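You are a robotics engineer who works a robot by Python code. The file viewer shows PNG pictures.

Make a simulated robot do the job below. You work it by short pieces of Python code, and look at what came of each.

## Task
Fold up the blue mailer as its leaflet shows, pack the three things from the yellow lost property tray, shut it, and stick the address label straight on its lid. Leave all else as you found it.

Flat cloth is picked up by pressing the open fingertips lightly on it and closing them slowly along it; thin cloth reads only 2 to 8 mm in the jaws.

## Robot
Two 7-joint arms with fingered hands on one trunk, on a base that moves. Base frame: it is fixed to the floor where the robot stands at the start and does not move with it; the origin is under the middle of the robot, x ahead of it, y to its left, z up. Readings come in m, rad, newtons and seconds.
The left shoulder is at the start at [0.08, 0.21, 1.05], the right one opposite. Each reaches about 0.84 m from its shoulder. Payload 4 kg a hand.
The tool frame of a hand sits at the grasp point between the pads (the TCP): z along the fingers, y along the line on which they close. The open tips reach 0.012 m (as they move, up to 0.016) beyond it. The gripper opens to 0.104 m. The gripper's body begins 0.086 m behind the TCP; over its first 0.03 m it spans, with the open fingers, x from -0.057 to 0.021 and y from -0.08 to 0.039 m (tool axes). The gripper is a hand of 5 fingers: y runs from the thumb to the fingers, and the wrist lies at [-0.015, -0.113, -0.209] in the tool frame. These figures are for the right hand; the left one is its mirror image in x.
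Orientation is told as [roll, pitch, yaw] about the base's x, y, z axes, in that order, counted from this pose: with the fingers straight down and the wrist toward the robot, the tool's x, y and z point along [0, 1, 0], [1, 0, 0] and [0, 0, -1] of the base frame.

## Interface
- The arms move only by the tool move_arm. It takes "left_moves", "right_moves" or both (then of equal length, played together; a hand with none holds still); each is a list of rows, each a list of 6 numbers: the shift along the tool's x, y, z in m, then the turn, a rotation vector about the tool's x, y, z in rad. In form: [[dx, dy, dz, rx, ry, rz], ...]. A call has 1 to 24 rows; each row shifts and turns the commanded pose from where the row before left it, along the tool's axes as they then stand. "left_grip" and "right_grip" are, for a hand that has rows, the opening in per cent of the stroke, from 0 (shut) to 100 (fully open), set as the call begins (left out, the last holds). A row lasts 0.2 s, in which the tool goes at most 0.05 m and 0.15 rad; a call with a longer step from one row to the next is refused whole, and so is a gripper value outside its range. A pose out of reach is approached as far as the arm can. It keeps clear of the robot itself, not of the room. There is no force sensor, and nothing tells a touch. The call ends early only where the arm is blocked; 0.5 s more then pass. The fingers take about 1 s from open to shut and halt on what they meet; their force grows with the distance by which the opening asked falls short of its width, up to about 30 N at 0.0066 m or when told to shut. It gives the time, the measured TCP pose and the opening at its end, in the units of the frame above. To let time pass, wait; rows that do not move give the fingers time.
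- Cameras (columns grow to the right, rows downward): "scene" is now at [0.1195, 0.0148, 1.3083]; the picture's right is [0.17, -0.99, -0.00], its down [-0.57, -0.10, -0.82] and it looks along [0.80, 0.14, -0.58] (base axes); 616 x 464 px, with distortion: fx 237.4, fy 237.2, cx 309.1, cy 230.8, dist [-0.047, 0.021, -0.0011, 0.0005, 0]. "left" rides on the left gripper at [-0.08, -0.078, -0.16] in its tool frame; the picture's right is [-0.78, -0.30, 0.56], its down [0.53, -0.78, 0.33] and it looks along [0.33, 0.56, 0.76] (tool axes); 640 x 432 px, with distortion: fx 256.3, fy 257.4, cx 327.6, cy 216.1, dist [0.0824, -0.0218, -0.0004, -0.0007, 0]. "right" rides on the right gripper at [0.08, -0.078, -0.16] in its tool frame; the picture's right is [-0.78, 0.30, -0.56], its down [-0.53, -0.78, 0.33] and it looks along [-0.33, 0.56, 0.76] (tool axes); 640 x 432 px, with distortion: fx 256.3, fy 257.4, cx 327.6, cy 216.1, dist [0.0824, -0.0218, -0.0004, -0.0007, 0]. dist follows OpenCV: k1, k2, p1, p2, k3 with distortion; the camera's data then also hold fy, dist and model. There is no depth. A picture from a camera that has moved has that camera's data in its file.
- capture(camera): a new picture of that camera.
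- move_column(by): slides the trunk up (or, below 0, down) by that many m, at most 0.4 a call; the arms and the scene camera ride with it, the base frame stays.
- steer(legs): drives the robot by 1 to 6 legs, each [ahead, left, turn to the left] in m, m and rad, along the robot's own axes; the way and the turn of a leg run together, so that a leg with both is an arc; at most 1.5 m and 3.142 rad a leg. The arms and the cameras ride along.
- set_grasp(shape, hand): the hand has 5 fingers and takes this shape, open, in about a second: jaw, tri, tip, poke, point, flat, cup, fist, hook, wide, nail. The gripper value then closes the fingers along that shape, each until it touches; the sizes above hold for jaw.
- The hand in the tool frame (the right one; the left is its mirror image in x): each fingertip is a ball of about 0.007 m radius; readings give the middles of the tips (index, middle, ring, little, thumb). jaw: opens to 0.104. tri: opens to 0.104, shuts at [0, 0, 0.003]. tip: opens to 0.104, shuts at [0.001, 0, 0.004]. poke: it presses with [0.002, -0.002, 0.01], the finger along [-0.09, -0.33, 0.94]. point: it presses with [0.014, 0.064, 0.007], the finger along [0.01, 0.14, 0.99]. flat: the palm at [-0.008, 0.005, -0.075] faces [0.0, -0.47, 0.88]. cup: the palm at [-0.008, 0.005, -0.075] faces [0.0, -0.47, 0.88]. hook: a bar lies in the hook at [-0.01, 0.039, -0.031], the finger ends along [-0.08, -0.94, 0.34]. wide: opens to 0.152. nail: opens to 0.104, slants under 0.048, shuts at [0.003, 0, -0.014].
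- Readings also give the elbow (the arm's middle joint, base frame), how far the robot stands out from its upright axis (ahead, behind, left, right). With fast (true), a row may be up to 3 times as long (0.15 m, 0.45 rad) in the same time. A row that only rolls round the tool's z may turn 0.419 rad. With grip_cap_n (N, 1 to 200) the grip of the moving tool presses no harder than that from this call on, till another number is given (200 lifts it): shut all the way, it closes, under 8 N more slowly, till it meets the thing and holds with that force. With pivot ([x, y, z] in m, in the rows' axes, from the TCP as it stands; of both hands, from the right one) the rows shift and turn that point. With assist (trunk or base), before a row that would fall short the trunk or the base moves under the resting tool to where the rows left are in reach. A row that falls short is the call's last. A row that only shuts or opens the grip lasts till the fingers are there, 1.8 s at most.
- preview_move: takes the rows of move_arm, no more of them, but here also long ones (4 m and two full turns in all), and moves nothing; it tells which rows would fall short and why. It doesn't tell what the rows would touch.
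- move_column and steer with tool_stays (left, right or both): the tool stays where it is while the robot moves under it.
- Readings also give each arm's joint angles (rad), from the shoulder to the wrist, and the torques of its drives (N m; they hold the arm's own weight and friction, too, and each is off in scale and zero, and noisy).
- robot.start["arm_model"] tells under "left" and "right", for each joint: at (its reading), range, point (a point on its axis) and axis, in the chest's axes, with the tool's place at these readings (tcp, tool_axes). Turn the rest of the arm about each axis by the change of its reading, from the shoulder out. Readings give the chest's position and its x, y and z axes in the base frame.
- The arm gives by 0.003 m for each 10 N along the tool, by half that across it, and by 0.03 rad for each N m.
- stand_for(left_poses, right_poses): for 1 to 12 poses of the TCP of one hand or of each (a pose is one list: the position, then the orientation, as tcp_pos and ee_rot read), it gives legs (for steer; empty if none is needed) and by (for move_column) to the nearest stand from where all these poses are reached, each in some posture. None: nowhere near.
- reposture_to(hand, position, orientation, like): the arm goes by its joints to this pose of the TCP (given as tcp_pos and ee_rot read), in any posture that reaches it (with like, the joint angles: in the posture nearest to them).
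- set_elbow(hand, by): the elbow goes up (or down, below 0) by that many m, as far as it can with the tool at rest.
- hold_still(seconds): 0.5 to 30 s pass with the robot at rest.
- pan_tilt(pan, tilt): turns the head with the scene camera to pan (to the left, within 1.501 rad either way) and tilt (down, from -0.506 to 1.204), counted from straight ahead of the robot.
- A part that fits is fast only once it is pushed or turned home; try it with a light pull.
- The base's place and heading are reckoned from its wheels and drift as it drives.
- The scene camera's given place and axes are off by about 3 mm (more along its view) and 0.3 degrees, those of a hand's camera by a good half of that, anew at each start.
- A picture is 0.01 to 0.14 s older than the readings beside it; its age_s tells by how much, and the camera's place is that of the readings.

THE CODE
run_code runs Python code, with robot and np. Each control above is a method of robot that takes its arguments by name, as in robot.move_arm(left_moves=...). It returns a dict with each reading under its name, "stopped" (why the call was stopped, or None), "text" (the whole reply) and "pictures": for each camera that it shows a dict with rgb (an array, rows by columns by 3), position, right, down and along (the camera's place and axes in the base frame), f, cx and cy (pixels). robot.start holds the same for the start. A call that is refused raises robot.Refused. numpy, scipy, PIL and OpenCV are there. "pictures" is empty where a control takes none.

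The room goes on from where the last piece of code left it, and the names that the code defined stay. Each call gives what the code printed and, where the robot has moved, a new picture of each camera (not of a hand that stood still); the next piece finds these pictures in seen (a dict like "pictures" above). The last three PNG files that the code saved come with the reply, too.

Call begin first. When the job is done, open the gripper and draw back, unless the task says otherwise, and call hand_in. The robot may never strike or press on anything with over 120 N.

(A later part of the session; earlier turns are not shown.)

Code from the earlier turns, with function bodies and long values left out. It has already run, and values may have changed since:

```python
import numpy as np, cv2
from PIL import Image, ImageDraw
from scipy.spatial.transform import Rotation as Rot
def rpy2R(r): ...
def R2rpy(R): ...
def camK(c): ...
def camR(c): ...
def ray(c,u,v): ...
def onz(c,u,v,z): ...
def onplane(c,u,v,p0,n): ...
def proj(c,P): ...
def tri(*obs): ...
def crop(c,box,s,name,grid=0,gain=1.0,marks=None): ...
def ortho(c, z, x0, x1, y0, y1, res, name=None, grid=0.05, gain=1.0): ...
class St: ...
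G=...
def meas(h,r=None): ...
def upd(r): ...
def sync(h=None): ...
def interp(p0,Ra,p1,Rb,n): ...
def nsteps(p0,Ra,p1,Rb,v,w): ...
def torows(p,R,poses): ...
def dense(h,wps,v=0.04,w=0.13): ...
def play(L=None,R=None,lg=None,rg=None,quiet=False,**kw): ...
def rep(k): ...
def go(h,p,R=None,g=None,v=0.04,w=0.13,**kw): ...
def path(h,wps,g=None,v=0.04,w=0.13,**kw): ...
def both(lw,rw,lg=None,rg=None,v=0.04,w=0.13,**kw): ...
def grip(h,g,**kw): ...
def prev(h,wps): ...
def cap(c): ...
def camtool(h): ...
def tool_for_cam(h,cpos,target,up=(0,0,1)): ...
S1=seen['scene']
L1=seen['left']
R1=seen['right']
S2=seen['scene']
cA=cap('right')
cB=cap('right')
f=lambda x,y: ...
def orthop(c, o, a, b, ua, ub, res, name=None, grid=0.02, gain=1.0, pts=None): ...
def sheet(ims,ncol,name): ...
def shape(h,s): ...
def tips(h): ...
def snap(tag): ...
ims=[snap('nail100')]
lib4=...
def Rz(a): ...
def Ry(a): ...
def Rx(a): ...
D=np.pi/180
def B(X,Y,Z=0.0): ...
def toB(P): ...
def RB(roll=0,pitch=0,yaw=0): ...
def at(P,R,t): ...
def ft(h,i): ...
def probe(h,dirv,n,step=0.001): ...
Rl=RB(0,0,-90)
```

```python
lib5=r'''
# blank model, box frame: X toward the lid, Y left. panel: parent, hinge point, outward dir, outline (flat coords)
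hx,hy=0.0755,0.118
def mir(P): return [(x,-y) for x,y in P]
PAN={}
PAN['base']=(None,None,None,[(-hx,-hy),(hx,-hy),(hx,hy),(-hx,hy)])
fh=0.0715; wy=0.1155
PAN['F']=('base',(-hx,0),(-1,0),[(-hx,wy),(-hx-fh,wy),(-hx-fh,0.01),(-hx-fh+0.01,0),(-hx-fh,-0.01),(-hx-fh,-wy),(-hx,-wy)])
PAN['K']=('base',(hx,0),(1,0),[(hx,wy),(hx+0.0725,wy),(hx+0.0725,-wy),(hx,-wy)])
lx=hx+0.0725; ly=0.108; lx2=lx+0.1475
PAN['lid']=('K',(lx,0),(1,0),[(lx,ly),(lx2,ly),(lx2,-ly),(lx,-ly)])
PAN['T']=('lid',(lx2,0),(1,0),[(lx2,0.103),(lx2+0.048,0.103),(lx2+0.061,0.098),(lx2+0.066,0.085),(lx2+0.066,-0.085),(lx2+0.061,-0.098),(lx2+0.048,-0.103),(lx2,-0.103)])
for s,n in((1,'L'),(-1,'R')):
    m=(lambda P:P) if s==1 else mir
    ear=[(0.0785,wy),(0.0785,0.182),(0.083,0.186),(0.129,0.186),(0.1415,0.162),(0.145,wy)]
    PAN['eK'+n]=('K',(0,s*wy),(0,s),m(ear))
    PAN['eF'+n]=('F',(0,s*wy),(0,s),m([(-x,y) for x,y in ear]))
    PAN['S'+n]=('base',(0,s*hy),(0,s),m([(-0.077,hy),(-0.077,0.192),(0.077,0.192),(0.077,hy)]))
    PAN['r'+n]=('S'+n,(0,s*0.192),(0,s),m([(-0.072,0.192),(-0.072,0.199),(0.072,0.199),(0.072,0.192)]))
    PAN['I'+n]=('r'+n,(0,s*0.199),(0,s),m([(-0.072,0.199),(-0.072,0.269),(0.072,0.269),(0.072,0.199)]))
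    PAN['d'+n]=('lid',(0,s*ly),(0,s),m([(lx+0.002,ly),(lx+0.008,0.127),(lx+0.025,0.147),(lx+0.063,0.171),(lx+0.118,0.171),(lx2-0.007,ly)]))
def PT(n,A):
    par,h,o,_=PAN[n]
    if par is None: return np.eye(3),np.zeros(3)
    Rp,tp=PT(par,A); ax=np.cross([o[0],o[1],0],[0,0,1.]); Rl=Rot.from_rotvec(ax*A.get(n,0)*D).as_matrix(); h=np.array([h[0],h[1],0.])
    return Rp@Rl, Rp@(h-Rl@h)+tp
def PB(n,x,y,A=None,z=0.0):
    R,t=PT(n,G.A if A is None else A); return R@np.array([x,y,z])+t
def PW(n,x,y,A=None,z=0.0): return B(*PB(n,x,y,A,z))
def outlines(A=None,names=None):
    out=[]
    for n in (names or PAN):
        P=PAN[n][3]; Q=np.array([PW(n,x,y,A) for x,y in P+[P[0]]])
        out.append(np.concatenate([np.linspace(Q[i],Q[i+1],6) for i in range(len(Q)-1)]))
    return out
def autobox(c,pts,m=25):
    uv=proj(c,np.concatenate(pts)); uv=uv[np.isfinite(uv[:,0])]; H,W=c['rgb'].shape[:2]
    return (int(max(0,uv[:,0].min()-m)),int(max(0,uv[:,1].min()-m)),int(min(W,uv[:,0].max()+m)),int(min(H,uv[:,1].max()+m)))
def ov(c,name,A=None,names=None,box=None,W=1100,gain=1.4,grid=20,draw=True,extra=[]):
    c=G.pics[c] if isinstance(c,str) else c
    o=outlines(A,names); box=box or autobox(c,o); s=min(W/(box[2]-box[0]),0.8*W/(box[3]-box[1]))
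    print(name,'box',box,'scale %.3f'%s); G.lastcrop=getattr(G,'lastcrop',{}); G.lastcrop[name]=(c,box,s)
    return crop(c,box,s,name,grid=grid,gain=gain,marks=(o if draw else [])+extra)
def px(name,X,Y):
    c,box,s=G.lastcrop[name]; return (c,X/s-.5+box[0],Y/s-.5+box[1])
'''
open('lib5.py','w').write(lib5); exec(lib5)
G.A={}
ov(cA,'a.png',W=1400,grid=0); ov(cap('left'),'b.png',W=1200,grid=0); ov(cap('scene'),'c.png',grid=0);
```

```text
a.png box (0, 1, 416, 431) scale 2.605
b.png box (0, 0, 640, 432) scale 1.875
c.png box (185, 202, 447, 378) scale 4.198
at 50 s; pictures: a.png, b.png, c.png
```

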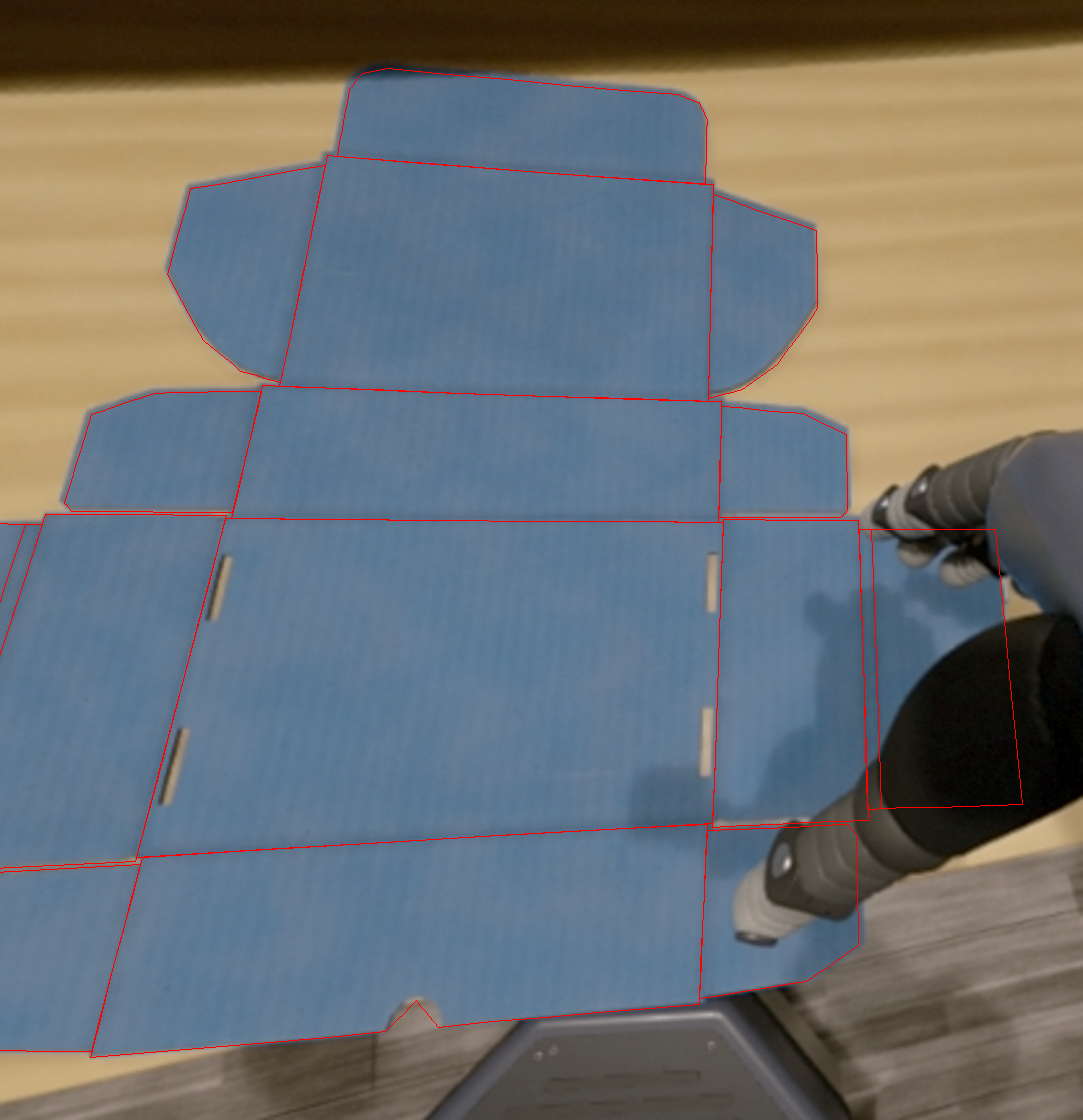

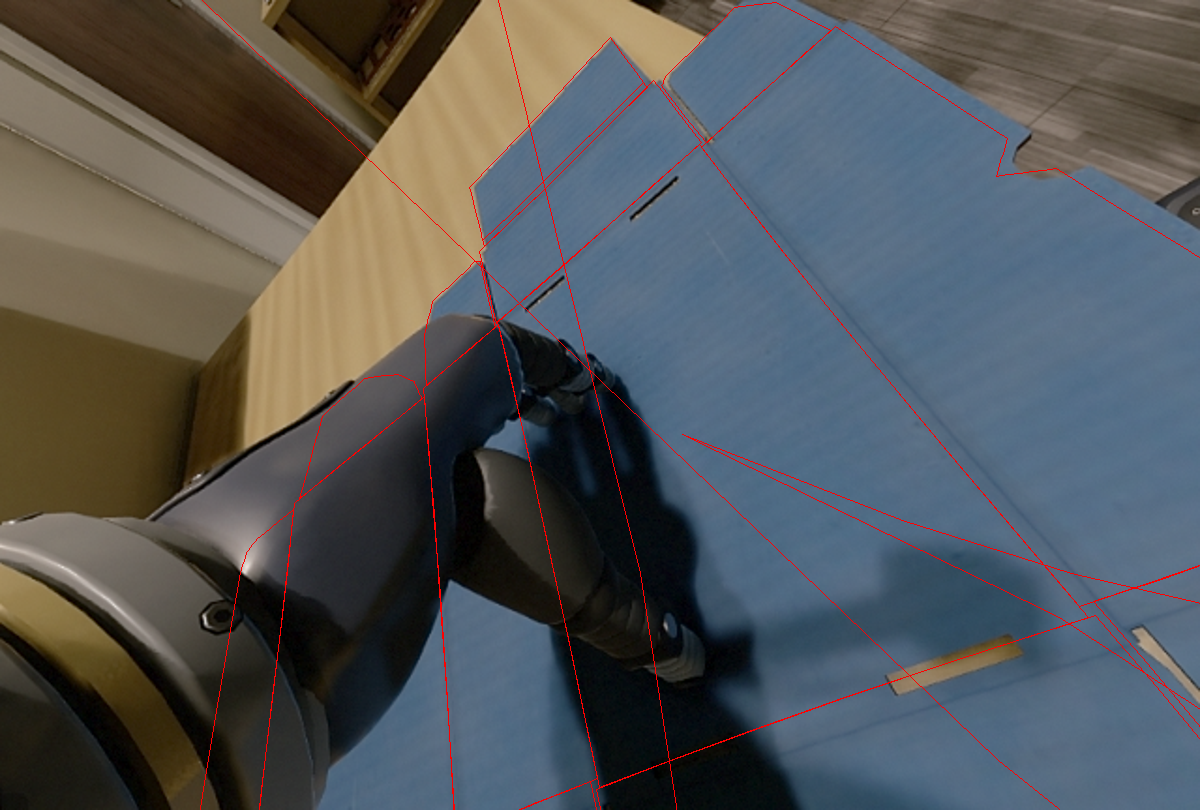

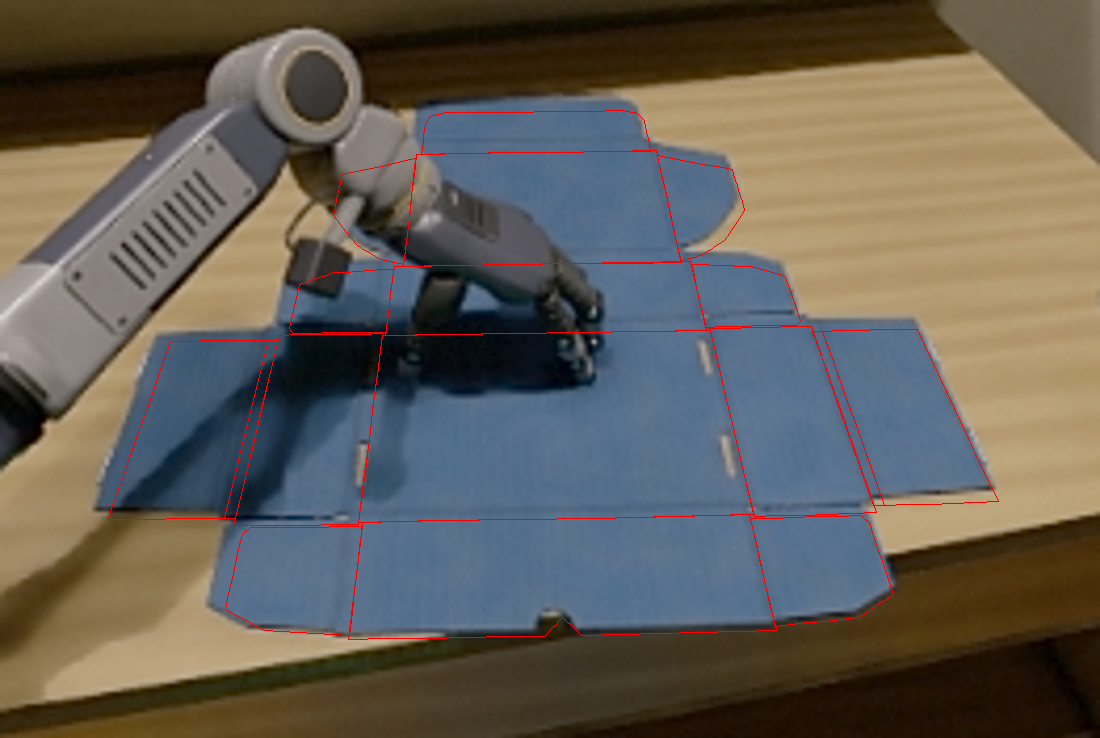

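```python
views=[('right',cA),('right',cB),('right',R1),('left',L1),('left',G.pics['left']),('scene',S1),('scene',S2),('scene',G.pics['scene'])]
go('left',B(0.025,0.035,0.08),quiet=True); views.append(('left',cap('left')))
for P,rpy in [(B(0.02,0.12,0.15),(0,0,-45)),(B(-0.02,0.10,0.12),(-20,10,10)),(B(-0.06,0.22,0.12),(-35,0,0)),(B(0.05,0.20,0.17),(-10,20,-30))]:
    go('left',P,RB(*rpy),quiet=True); views.append(('left',cap('left')))
go('left',B(-0.12,0.33,0.2),RB(0,0,0))
shape('right','jaw')
for P,rpy in [(B(-0.02,-0.15,0.15),(0,0,45)),(B(0.02,-0.04,0.10),(0,0,90)),(B(-0.04,-0.12,0.12),(20,10,-10)),(B(0.05,-0.20,0.17),(10,20,30))]:
    go('right',P,RB(*rpy),quiet=True); views.append(('right',cap('right')))
go('right',B(-0.15,-0.33,0.2),RB(0,0,0))
for pan,tilt in [(0,0.8),(-0.3,0.7),(0.0,0.75)]:
    upd(robot.pan_tilt(pan=pan,tilt=tilt)); views.append(('scene',cap('scene')))
sheet([Image.fromarray(c['rgb']).resize((320,216)) for n,c in views],5,'a.png')
```

```text
left at [0.615  0.2326 0.9831] rpy [-0.003 -0.007  0.029] err [0.     0.0002 0.0001] rot err 0.008 gap 0.1031
right at [ 0.6024 -0.4274  0.9822] rpy [-0.002 -0.005  0.027] err [-0.0017  0.0008 -0.0008] rot err 0.006 gap 0.104
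at 76 s; pictures: scene, right, left, a.png
```

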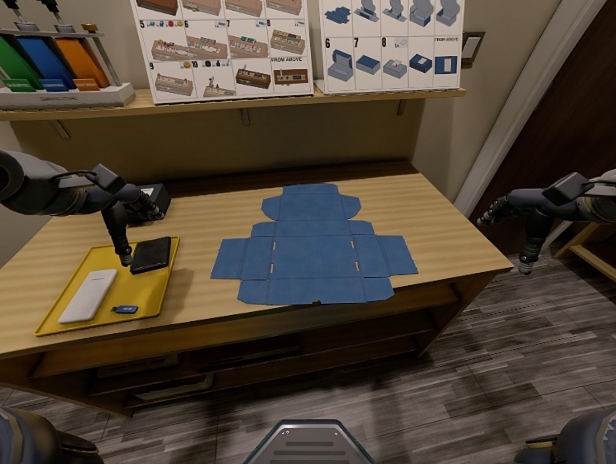

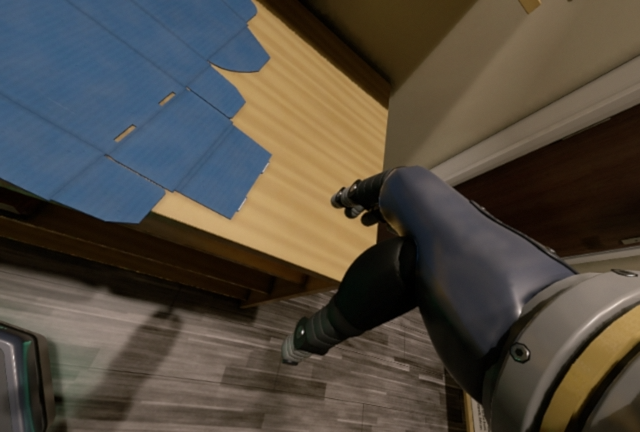

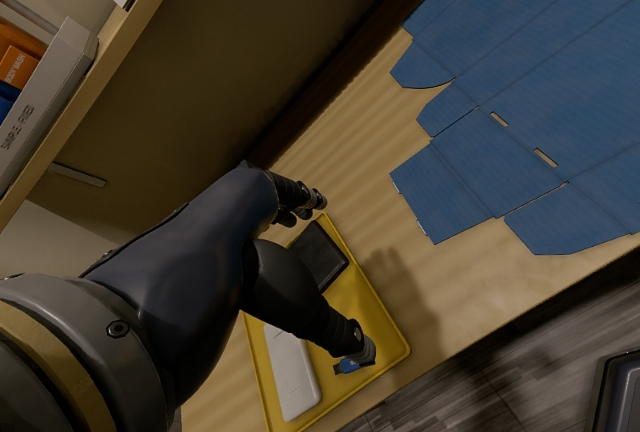

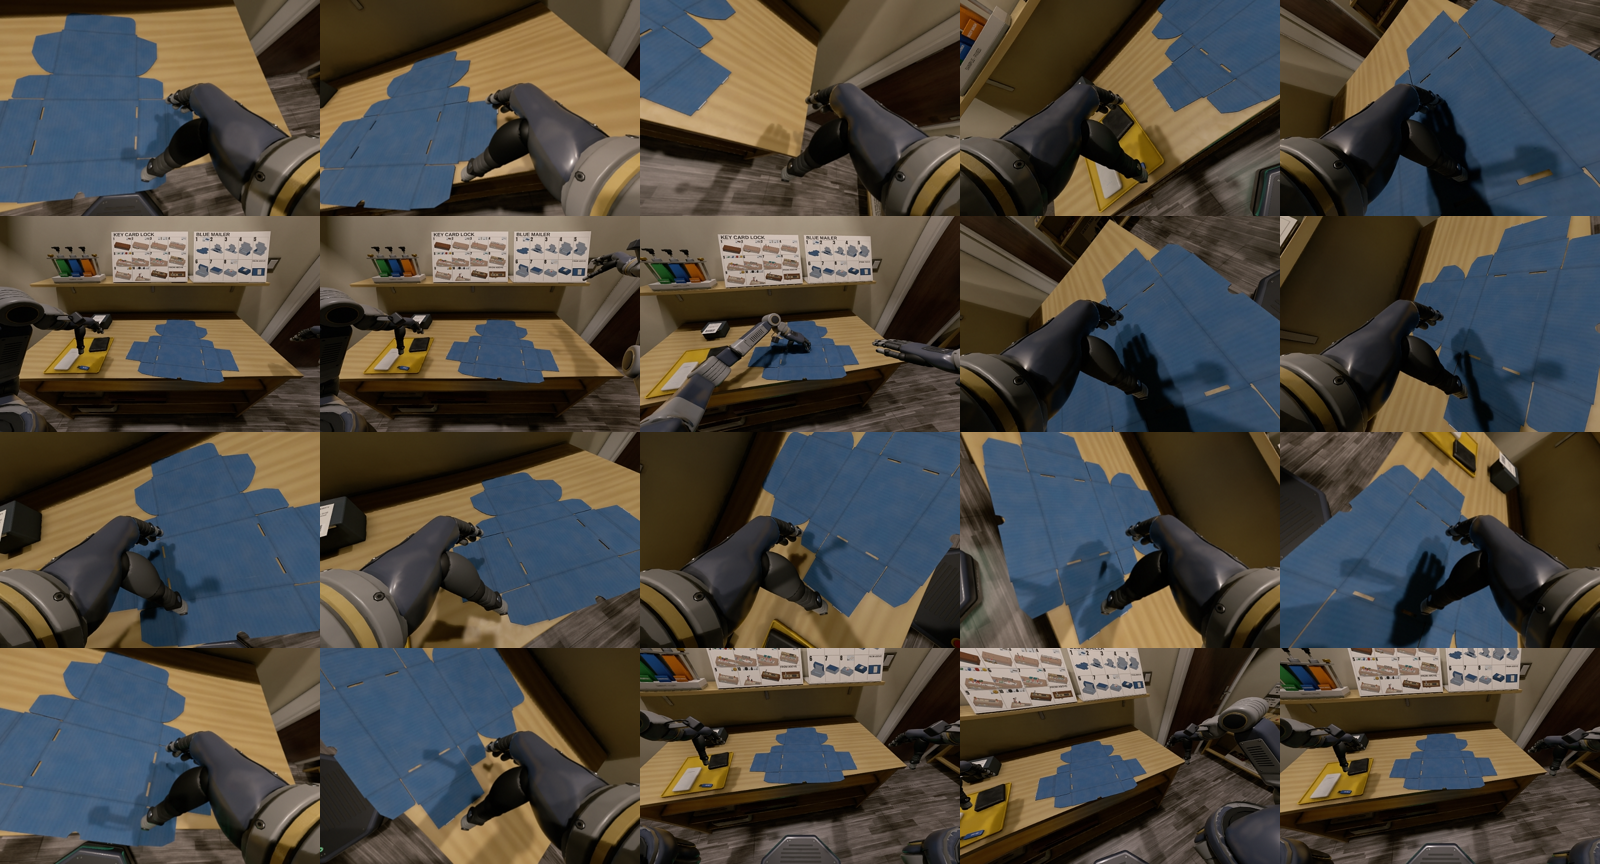

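```python
from scipy.optimize import least_squares
_proj0=proj
def proj(c,P):
    P=np.atleast_2d(np.array(P,float)); Q=(P-np.array(c['position']))@camR(c).T
    z=np.where(Q[:,2]>0.01,Q[:,2],np.nan); x=Q[:,0]/z; y=Q[:,1]/z; r2=x*x+y*y
    k1,k2,p1,p2,k3=c['dist']; r2=np.where(r2<3.4,r2,np.nan); f=1+k1*r2+k2*r2*r2
    return np.stack([c['f']*(x*f+2*p1*x*y+p2*(r2+2*x*x))+c['cx'], c['fy']*(y*f+p1*(r2+2*y*y)+2*p2*x*y)+c['cy']],1)
res=0.0005
def synth(X0,Y0,h):
    n=int(round(2*h/res)); m=np.zeros((n*4,n*4),np.uint8)
    tp=lambda P:np.array([[((y-Y0+h)/res+.5)*4-.5,((x-X0+h)/res+.5)*4-.5] for x,y in P]).round().astype(np.int32)
    for k in PAN:
        P=PAN[k][3]
        if k=='F': P=[P[0],P[1],P[5],P[6]]
        cv2.fillPoly(m,[tp(P)],255)
    cv2.fillPoly(m,[tp([(-hx-fh+0.0105*np.cos(a),0.0105*np.sin(a)) for a in np.linspace(0,6.28,30)])],0)
    for sx in(1,-1):
        for sy in(1,-1): cv2.fillPoly(m,[tp([(sx*0.025,sy*0.1108),(sx*0.056,sy*0.1108),(sx*0.056,sy*0.1153),(sx*0.025,sy*0.1153)])],0)
    return cv2.GaussianBlur(cv2.resize(m,(n,n),interpolation=cv2.INTER_AREA).astype(np.float32)/255,(0,0),1.5)
def patch(c,X0,Y0,h):
    n=int(round(2*h/res)); X,Y=np.meshgrid(X0-h+np.arange(n)*res,Y0-h+np.arange(n)*res,indexing='ij')
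    P=np.array([G.box[0],G.box[1],G.zt])+np.stack([X.ravel(),Y.ravel(),0*X.ravel()],1)@Rz(G.box[2]).T
    uv=proj(c,P); H,W=c['rgb'].shape[:2]
    if not np.isfinite(uv).all() or uv.min()<0 or uv[:,0].max()>W-1 or uv[:,1].max()>H-1: return None
    uv=uv.reshape(n,n,2).astype(np.float32); a=cv2.remap(c['rgb'],uv[...,0],uv[...,1],cv2.INTER_CUBIC).astype(np.float32)
    return np.clip((a[...,2]-a[...,0])/(a[...,2]+a[...,0]+10),-0.2,0.25)
feats=[(sx*0.0405,sy*0.113,0.021) for sx in(1,-1) for sy in(1,-1)]+[(sx*0.072,sy*0.269,0.012) for sx in(1,-1) for sy in(1,-1)]+[(lx+0.118,s*0.171,0.012) for s in(1,-1)]+[(lx,s*0.125,0.014) for s in(1,-1)]+[(0.135,s*0.176,0.018) for s in(1,-1)]+[(-0.135,0.176,0.018),(lx2,-0.108,0.014),(lx2,0.108,0.014)]
obs=[]
for vi,(n,c) in enumerate(views):
    for fi,(X,Y,h) in enumerate(feats):
        a=patch(c,X,Y,h+0.012)
        if a is None: continue
        m=cv2.matchTemplate(a,synth(X,Y,h),cv2.TM_CCOEFF_NORMED); i,j=np.unravel_index(m.argmax(),m.shape)
        if m.max()>(0.85 if fi>3 else 0.72) and 0<i<m.shape[0]-1 and 0<j<m.shape[1]-1:
            P=B(X+i*res-0.012,Y+j*res-0.012); obs.append((vi,fi,P,proj(c,P)[0]))
print(len(obs),[sum(o[0]==v for o in obs) for v in range(len(views))])
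def corr(c,d):
    C=camR(c); e=dict(c); e['position']=np.array(c['position'])+C.T@d[:3]
    C2=(C.T@Rot.from_rotvec(d[3:]).as_matrix()).T; e['right'],e['down'],e['along']=C2; return e
names=['left','right','scene']
def resid(x,full=False):
    cal={n:x[6*i:6*i+6] for i,n in enumerate(names)}; z=x[18]; F=x[19:19+2*len(feats)].reshape(-1,2); V=x[19+2*len(feats):].reshape(-1,6)
    cs=[corr(c,cal[n]+V[i]) for i,(n,c) in enumerate(views)]; r=[]
    for vi,fi,P,uv in obs:
        Q=B(feats[fi][0]+F[fi,0],feats[fi][1]+F[fi,1]); Q[2]=z; r+=list((proj(cs[vi],Q)[0]-uv)/0.5)
    if full: return np.array(r)*0.5
    for n in names: r+=list(cal[n]/(np.r_[[0.003]*3,[0.005]*3] if n=='scene' else np.r_[[0.0018]*3,[0.003]*3]))
    r+=list(F.ravel()/0.005)+list((V/np.r_[[0.0005]*3,[0.0015]*3]).ravel())
    return np.array(r)
x0=np.zeros(19+2*len(feats)+6*len(views)); x0[18]=0.783
sol=least_squares(resid,x0,loss='soft_l1',x_scale=0.001,max_nfev=15)
x=sol.x
for i,n in enumerate(names): print(n,x[6*i:6*i+6])
print('z',x[18],'rms',np.sqrt((resid(x,True)**2).mean()),'before',np.sqrt((resid(x0,True)**2).mean()))
print(np.c_[np.array(feats)[:,:2],x[19:19+2*len(feats)].reshape(-1,2)])
print(x[19+2*len(feats):].reshape(-1,6).std(0))
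```

```text
192 [12, 12, 5, 9, 3, 10, 10, 8, 6, 12, 11, 14, 10, 11, 8, 13, 10, 9, 10, 9]
left [ 0.0004 -0.001  -0.0014 -0.001  -0.0001 -0.0015]
right [-0.001   0.001  -0.0042 -0.0025 -0.003   0.0002]
scene [ 0.0009  0.0058 -0.0005 -0.0046  0.0007  0.0015]
z 0.7819932035072794 rms 0.9715423376056757 before 3.082627052066109
[[ 0.0405  0.113  -0.0032  0.0062]
 [ 0.0405 -0.113  -0.0024  0.003 ]
 [-0.0405  0.113  -0.0032  0.0058]
 [-0.0405 -0.113  -0.0024  0.0025]
 [ 0.072   0.269  -0.0054  0.0067]
 [ 0.072  -0.269  -0.0032  0.0021]
 [-0.072   0.269  -0.002   0.0063]
 [-0.072  -0.269  -0.0003  0.0017]
 [ 0.266   0.171   0.0008  0.0076]
 [ 0.266  -0.171   0.0021  0.0036]
 [ 0.148   0.125  -0.0005  0.0073]
 [ 0.148  -0.125   0.0006  0.0029]
 [ 0.135   0.176  -0.0009  0.0079]
 [ 0.135  -0.176   0.0009  0.0017]
 [-0.135   0.176  -0.0061  0.0075]
 [ 0.2955 -0.108   0.0022  0.0041]
 [ 0.2955  0.108   0.0008  0.0074]]
[0.0002 0.0003 0.0002 0.0008 0.0005 0.0006]
at 76 s; pictures: none, as the robot has not moved
```

```python
def resid2(x): return np.r_[resid(x),(x[18]-0.7832)/0.0003]
sol=least_squares(resid2,x,loss='soft_l1',x_scale=0.001,max_nfev=25); x=sol.x
for i,n in enumerate(names): print(n,x[6*i:6*i+6])
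print('z',x[18]); rr=resid(x,True).reshape(-1,2)
for v in range(len(views)): print(v,views[v][0],rr[[o[0]==v for o in obs]].mean(0).round(2),rr[[o[0]==v for o in obs]].std(0).round(2))
F=x[19:19+2*len(feats)].reshape(-1,2); print(np.c_[np.array(feats)[:,:2],F])
G.cal={n:x[6*i:6*i+6].copy() for i,n in enumerate(names)}
```

```text
left [ 0.0004 -0.0013 -0.0022 -0.0009 -0.0002 -0.0015]
right [-0.0009  0.0007 -0.005  -0.0025 -0.0028  0.0002]
scene [ 0.0009  0.0053 -0.0009 -0.0046  0.0008  0.0015]
z 0.7830615758355418
0 right [-0.01  0.06] [0.24 0.15]
1 right [ 0.57 -0.5 ] [2.05 1.82]
2 right [-0.03  0.05] [0.13 0.16]
3 left [0.01 0.02] [0.18 0.15]
4 left [-0.26  0.13] [0.58 0.19]
5 scene [-0.   -0.01] [0.1  0.08]
6 scene [-0.02 -0.01] [0.13 0.1 ]
7 scene [ 0.   -0.01] [0.08 0.08]
8 left [0.21 0.02] [0.89 0.24]
9 left [-0.25  1.1 ] [0.98 4.02]
10 left [-0.14 -0.01] [0.87 0.18]
11 left [0.01 0.01] [0.29 0.28]
12 left [ 0.04 -0.07] [0.08 0.24]
13 right [0.01 0.25] [0.27 1.16]
14 right [ 0.01 -0.02] [0.31 0.3 ]
15 right [ 0.01 -0.01] [0.28 0.24]
16 right [0.01 0.09] [0.2  0.41]
17 scene [0.   0.04] [0.06 0.13]
18 scene [0.03 0.01] [0.1  0.08]
19 scene [-0.    0.01] [0.08 0.15]
[[ 0.0405  0.113  -0.0034  0.006 ]
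 [ 0.0405 -0.113  -0.0027  0.0029]
 [-0.0405  0.113  -0.0034  0.0057]
 [-0.0405 -0.113  -0.0025  0.0025]
 [ 0.072   0.269  -0.0057  0.0064]
 [ 0.072  -0.269  -0.0035  0.0022]
 [-0.072   0.269  -0.0022  0.006 ]
 [-0.072  -0.269  -0.0005  0.0018]
 [ 0.266   0.171   0.0004  0.0073]
 [ 0.266  -0.171   0.0017  0.0036]
 [ 0.148   0.125  -0.0008  0.0071]
 [ 0.148  -0.125   0.0003  0.0029]
 [ 0.135   0.176  -0.0012  0.0077]
 [ 0.135  -0.176   0.0006  0.0018]
 [-0.135   0.176  -0.0061  0.0073]
 [ 0.2955 -0.108   0.0018  0.0041]
 [ 0.2955  0.108   0.0004  0.0072]]
at 76 s; pictures: none, as the robot has not moved
```

```python
def fixc(n,c):
    if c.get('fixed'): return c
    e=corr(c,G.cal[n]); e['fixed']=True; return e
def upd(r):
    if 'left_tcp_pos' in r: G.last=r
    for n,c in (r.get('pictures') or {}).items(): G.pics[n]=fixc(n,c)
    if r.get('stopped'): print('STOPPED:',r['stopped'])
    return r
def cap(n):
    r=robot.capture(camera=n); G.pics[n]=fixc(n,r['pictures'][n]); return G.pics[n]
p0=B(-0.003,0.0043); G.box=[p0[0],p0[1],0.029+0.0038]; G.zt=0.783
bx=Rz(G.box[2])[:,0]; by=Rz(G.box[2])[:,1]
orthop(fixc('right',views[16][1]),B(0,0),-by,-bx,(-0.02,0.29),(-0.16,0.16),0.00025,'a.png',grid=0.01,gain=1.3)
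orthop(fixc('left',views[12][1]),B(0,0),-by,-bx,(-0.2,0.02),(-0.38,-0.06),0.00025,'b.png',grid=0.01,gain=1.6);
```

```text
at 76 s; pictures: a.png, b.png
```

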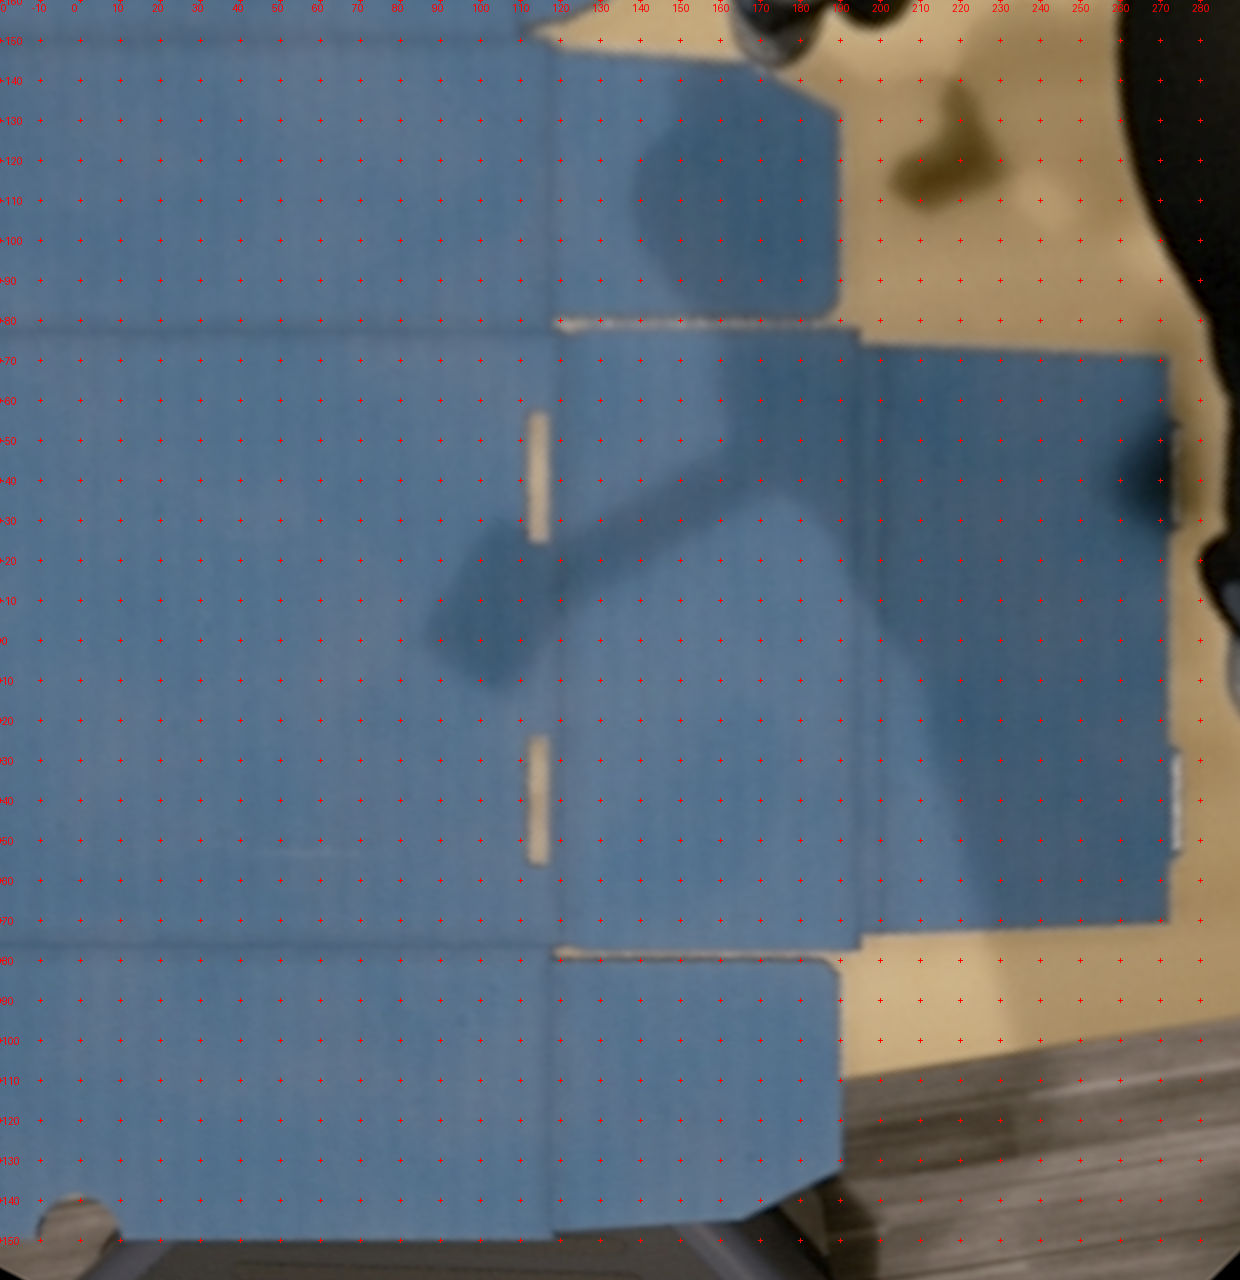

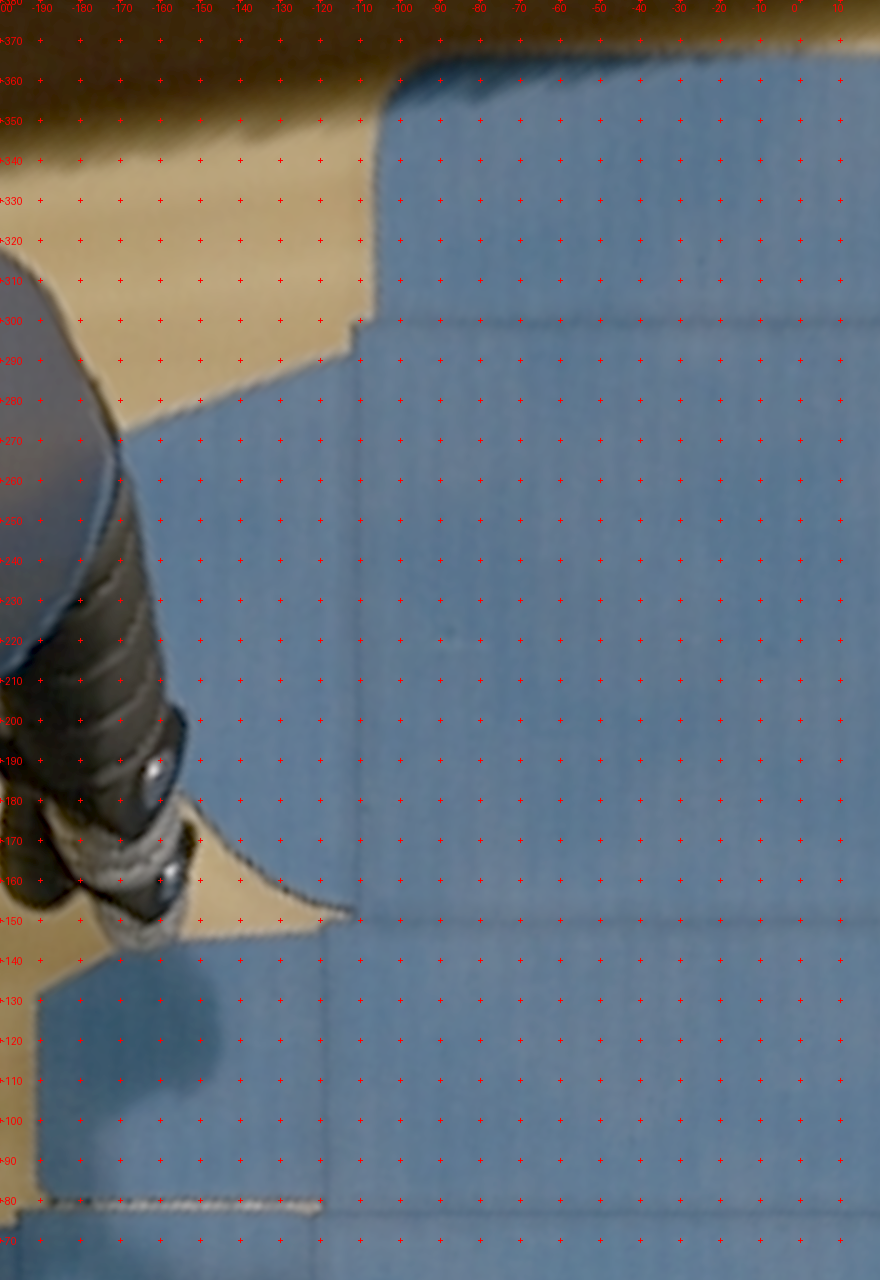

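```python
hx,hy=0.0765,0.1205; fh=0.0735; wy=0.118; lx=0.1497; ly=0.1105; lx2=0.2995
PAN={}
PAN['base']=(None,None,None,[(-hx,-hy),(hx,-hy),(hx,hy),(-hx,hy)])
PAN['F']=('base',(-hx,0),(-1,0),[(-hx,wy),(-hx-fh,wy),(-hx-fh,0.01),(-hx-fh+0.01,0),(-hx-fh,-0.01),(-hx-fh,-wy),(-hx,-wy)])
PAN['K']=('base',(hx,0),(1,0),[(hx,wy),(lx,wy),(lx,-wy),(hx,-wy)])
PAN['lid']=('K',(lx,0),(1,0),[(lx,ly),(lx2,ly),(lx2,-ly),(lx,-ly)])
PAN['T']=('lid',(lx2,0),(1,0),[(lx2,0.106),(lx2+0.049,0.106),(lx2+0.062,0.101),(lx2+0.067,0.088),(lx2+0.067,-0.088),(lx2+0.062,-0.101),(lx2+0.049,-0.106),(lx2,-0.106)])
for s,n in((1,'L'),(-1,'R')):
    m=(lambda P:P) if s==1 else mir
    ear=[(0.0797,wy),(0.0797,0.186),(0.084,0.190),(0.132,0.190),(0.1445,0.166),(0.1475,wy)]
    PAN['eK'+n]=('K',(0,s*wy),(0,s),m(ear))
    PAN['eF'+n]=('F',(0,s*wy),(0,s),m([(-x,y) for x,y in ear]))
    PAN['S'+n]=('base',(0,s*hy),(0,s),m([(-0.0775,hy),(-0.0775,0.194),(0.0775,0.194),(0.0775,hy)]))
    PAN['r'+n]=('S'+n,(0,s*0.194),(0,s),m([(-0.0735,0.194),(-0.0735,0.2005),(0.0735,0.2005),(0.0735,0.194)]))
    PAN['I'+n]=('r'+n,(0,s*0.2005),(0,s),m([(-0.0735,0.2005),(-0.071,0.272),(0.071,0.272),(0.0735,0.2005)]))
    PAN['d'+n]=('lid',(0,s*ly),(0,s),m([(lx+0.002,ly),(lx+0.008,0.129),(lx+0.026,0.150),(lx+0.064,0.174),(lx+0.120,0.174),(lx2-0.007,ly)]))
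Rl=RB(0,0,-90)
path('left',[(B(0.025,0.03,0.12),Rl),(B(0.025,0.03,0.02),Rl)],quiet=True)
go('left',B(0.025,0.03,0.007),v=0.005)
shape('right','flat'); print(G.last['right_fingertips'])
tm=ft('right',1); Rf=RB(0,-15,0)
wps=[at(B(-0.19,-0.15,0.10),Rf,tm),at(B(-0.175,-0.085,0.0),Rf,tm),at(B(-0.17,-0.085,-0.02),Rf,tm)]
print(prev('right',wps+[at(B(-0.05,-0.085,0.05),Rf,tm)]))
```

```text
left at [ 0.7655 -0.0598  0.7925] rpy [ 0.004 -0.016 -1.532] err [ 0.0001 -0.0008  0.0025] rot err 0.018 gap 0.1033
[[0.012, 0.0944, -0.0212], [-0.0113, 0.1041, -0.0168], [-0.0318, 0.0945, -0.0208], [-0.0537, 0.0737, -0.0324], [0.046, 0.0543, -0.0461]]
right hand would fall short: row 1, 2, 3, 4 (row 1: the arm would meet the robot's body; short by 0.145 m and 0.14 rad; another posture of the arm reaches the last pose; with assist the robot looks for a place from which the rows are in reach)
right fingertips at the last pose, as now bent (base frame): [[0.682, -0.153, 0.834], [0.694, -0.176, 0.833], [0.685, -0.197, 0.834], [0.661, -0.22, 0.84], [0.636, -0.121, 0.848]]
at 82 s; pictures: scene, right, left
```

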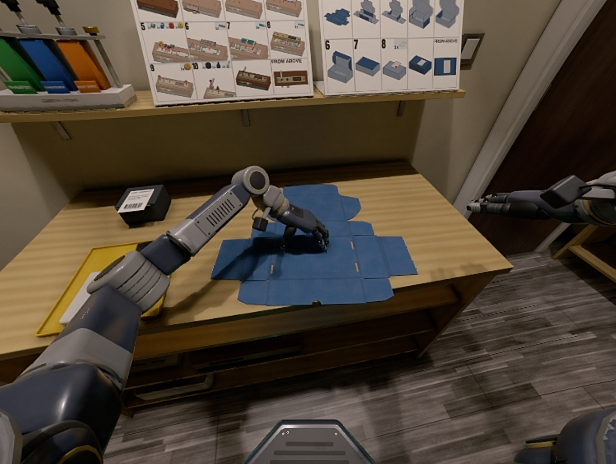

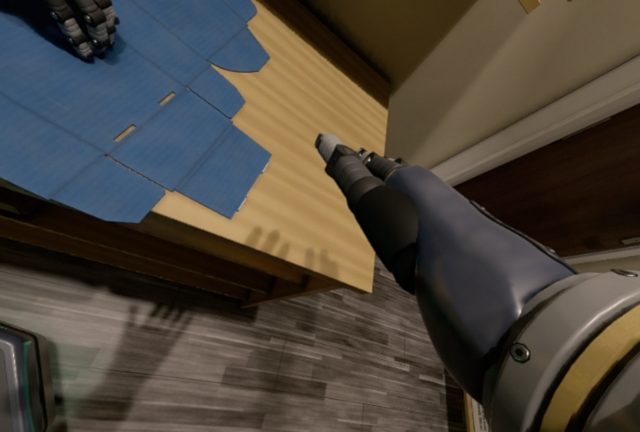

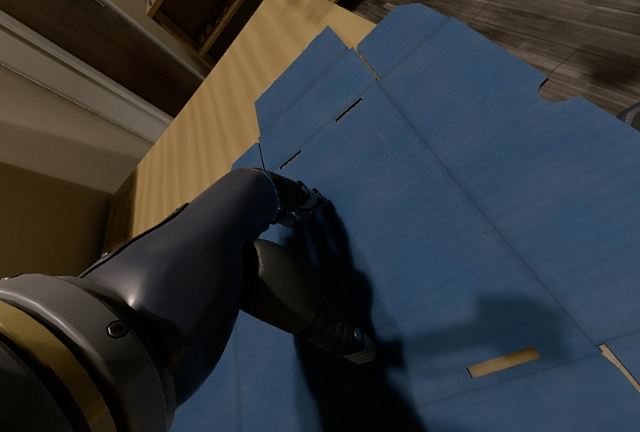

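```python
tp=np.array([0.0134,0.0607,0.0021])
def pv(h,wps):
    t=prev(h,wps).split('\n')[0]; return t[:230]
for nm,t,rpys in [('flat',tm,[(0,-10,20),(0,-10,30),(0,0,30),(0,-10,45)]),('point',tp,[(0,-35,0),(0,-35,20),(0,-35,35),(0,-25,20),(0,-25,35),(0,-35,50)])]:
    for rpy in rpys:
        Rf=RB(*rpy)
        wps=[at(B(-0.17,-0.13,0.06),Rf,t),at(B(-0.165,-0.085,-0.02),Rf,t),at(B(-0.138,-0.085,-0.02),Rf,t),at(B(-0.05,-0.085,0.05),Rf,t)]
        print(nm,rpy,pv('right',wps))
```

```text
flat (0, -10, 20) right hand would fall short: row 1, 2, 3, 4 (row 1: the arm would meet the robot's body; short by 0.107 m and 0.157 rad; another posture of the arm reaches the last pose; with assist the robot looks for a place from which the rows
flat (0, -10, 30) right hand would fall short: row 1, 2, 3, 4 (row 1: the arm would meet the robot's body; short by 0.059 m and 0.122 rad; another posture of the arm reaches the last pose; with assist the robot looks for a place from which the rows
flat (0, 0, 30) right hand would fall short: row 1, 2, 3 (row 1: the arm would meet the robot's body; short by 0.036 m and 0.07 rad; another posture of the arm reaches the last pose; with assist the robot looks for a place from which the rows are
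flat (0, -10, 45) right hand would fall short: row 2, 3 (row 2: joint 1, 6 at its end (1 is at the shoulder); short by 0.082 m and 0.0 rad; another posture of the arm reaches the last pose; with assist the robot looks for a place from which the row
point (0, -35, 0) right hand would fall short: row 1, 2, 3, 4 (row 1: the arm would meet the robot's body; short by 0.147 m and 0.349 rad; another posture of the arm reaches the last pose; with assist the robot looks for a place from which the rows
point (0, -35, 20) right hand would fall short: row 1, 2, 3, 4 (row 1: the arm would meet the robot's body; short by 0.092 m and 0.244 rad; another posture of the arm reaches the last pose; with assist the robot looks for a place from which the rows
point (0, -35, 35) every row is in reach
point (0, -25, 20) right hand would fall short: row 1, 2, 3, 4 (row 1: the arm would meet the robot's body; short by 0.083 m and 0.175 rad; another posture of the arm reaches the last pose; with assist the robot looks for a place from which the rows
point (0, -25, 35) every row is in reach
point (0, -35, 50) every row is in reach
at 82 s; pictures: scene
```

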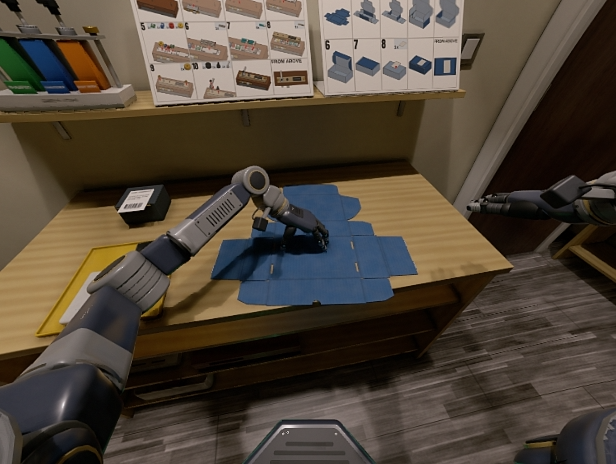

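```python
shape('right','point'); tp=ft('right',0); print(tp)
Rf=RB(0,-35,35)
path('right',[at(B(-0.18,-0.2,0.10),Rf,tp),at(B(-0.175,-0.10,0.03),Rf,tp),at(B(-0.172,-0.085,-0.028),Rf,tp)],quiet=True)
go('right',*at(B(-0.140,-0.085,-0.028),Rf,tp),v=0.015)
ov(cap('left'),'a.png',names=['F','eFR','base'],box=(280,0,640,200),grid=0,extra=[[tips('right')[0]]])
def arcF(th,rho=0.055,off=0.0095,Y=-0.085):
    t=th*D; return B(-hx-rho*np.cos(t)-off*np.sin(t),Y,rho*np.sin(t)-off*np.cos(t))
path('right',[at(B(-0.139,-0.085,0.002),Rf,tp),at(B(-0.133,-0.085,0.010),Rf,tp),at(arcF(30),Rf,tp),at(arcF(45),Rf,tp)],v=0.006)
rep('left')
```

```text
[ 0.0136  0.064  -0.0007]
right at [ 0.572  -0.2211  0.7194] rpy [-0.001 -0.607  0.649] err [0.0012 0.0003 0.0017] rot err 0.006 gap 0.0959
a.png box (280, 0, 640, 200) scale 3.056
right at [ 0.5892 -0.2213  0.7787] rpy [-0.006 -0.609  0.653] err [ 0.0005 -0.0005  0.0008] rot err 0.008 gap 0.0959
left at [ 0.7671 -0.0594  0.7957] rpy [ 0.011 -0.022 -1.527] err [ 0.0017 -0.0004  0.0057] rot err 0.027 gap 0.0948
at 90 s; pictures: scene, right, left, a.png
```

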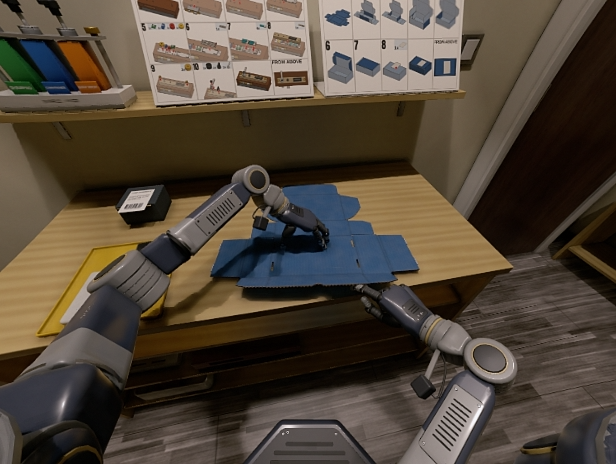

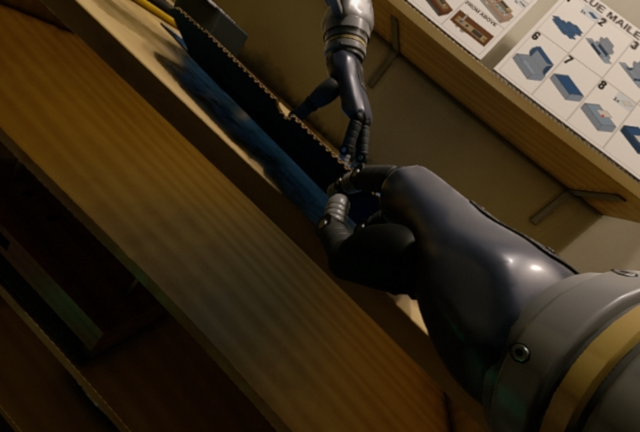

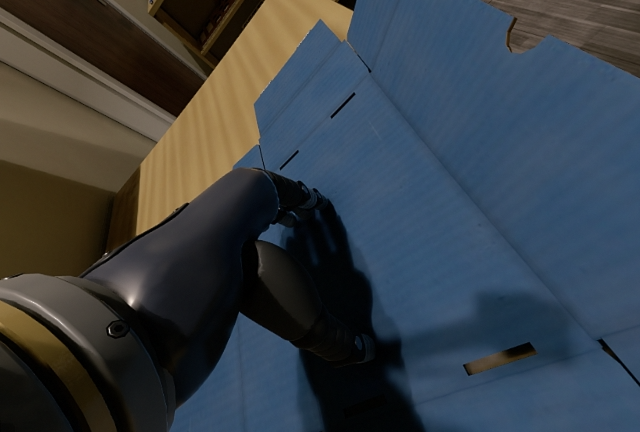

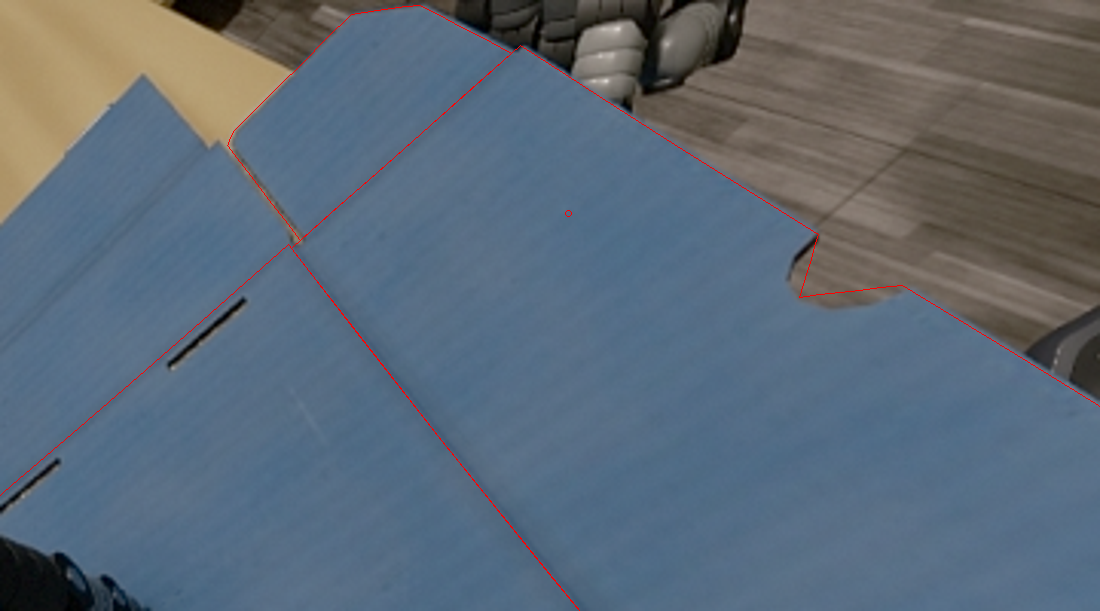

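```python
print(G.last['left_fingertips'],G.last['left_joint torques'],G.last['right_joint torques'])
for th in (60,75,95):
    path('right',[at(arcF(th-7),Rf,tp),at(arcF(th),Rf,tp)],v=0.005); rep('left'); print(G.last['left_joint torques'],G.last['right_joint torques'],ft('right',0))
G.A['F']=95
ov(cap('left'),'a.png',names=['F','eFR','eFL','base'],grid=0); ov(cap('scene'),'b.png',grid=0);
```

```text
[[-0.0061, 0.0594, 0.0038], [0.0124, 0.06, 0.0039], [0.0276, 0.06, 0.0006], [0.0431, 0.0575, -0.0192], [0.0004, -0.0597, 0.0011]] [-1.62, 7.05, -0.6, 1.84, -0.26, -1.0, -0.07] [-0.47, -1.53, -2.84, 7.1, 2.17, 0.82, 0.13]
right at [ 0.5979 -0.2206  0.7871] rpy [-0.007 -0.605  0.656] err [-0.0006 -0.0001 -0.0015] rot err 0.012 gap 0.0959
left at [ 0.767  -0.0615  0.7966] rpy [ 0.011 -0.021 -1.525] err [ 0.0016 -0.0025  0.0066] rot err 0.027 gap 0.0947
[-0.89, 7.72, -1.06, 1.64, -0.42, -1.54, -0.09] [0.0, -0.97, -2.13, 6.76, 2.07, 1.26, 0.19] [ 0.0136  0.0628 -0.0004]
right at [ 0.6101 -0.2202  0.7956] rpy [-0.005 -0.609  0.658] err [-0.0008 -0.0001 -0.0008] rot err 0.012 gap 0.0959
left at [ 0.7672 -0.0609  0.7949] rpy [ 0.011 -0.025 -1.527] err [ 0.0018 -0.0019  0.0049] rot err 0.029 gap 0.095
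[-1.02, 8.85, -0.58, 1.73, -0.34, -1.5, -0.07] [-0.06, -0.24, -1.87, 6.6, 1.76, 1.74, 0.13] [0.0147 0.0596 0.001 ]
right at [ 0.629  -0.2193  0.801 ] rpy [-0.005 -0.609  0.658] err [-0.0006  0.0002 -0.0003] rot err 0.012 gap 0.0
left at [ 0.7671 -0.0612  0.7944] rpy [ 0.013 -0.019 -1.525] err [ 0.0017 -0.0022  0.0044] rot err 0.026 gap 0.0939
[-0.7, 8.02, -0.08, 2.18, -0.09, -1.38, -0.11] [0.46, 0.27, -0.89, 6.21, 1.61, 1.84, 0.1] [ 0.0141  0.0646 -0.0008]
a.png box (243, 0, 640, 432) scale 2.037
b.png box (185, 159, 442, 305) scale 4.280
at 97 s; pictures: scene, right, a.png, b.png
```

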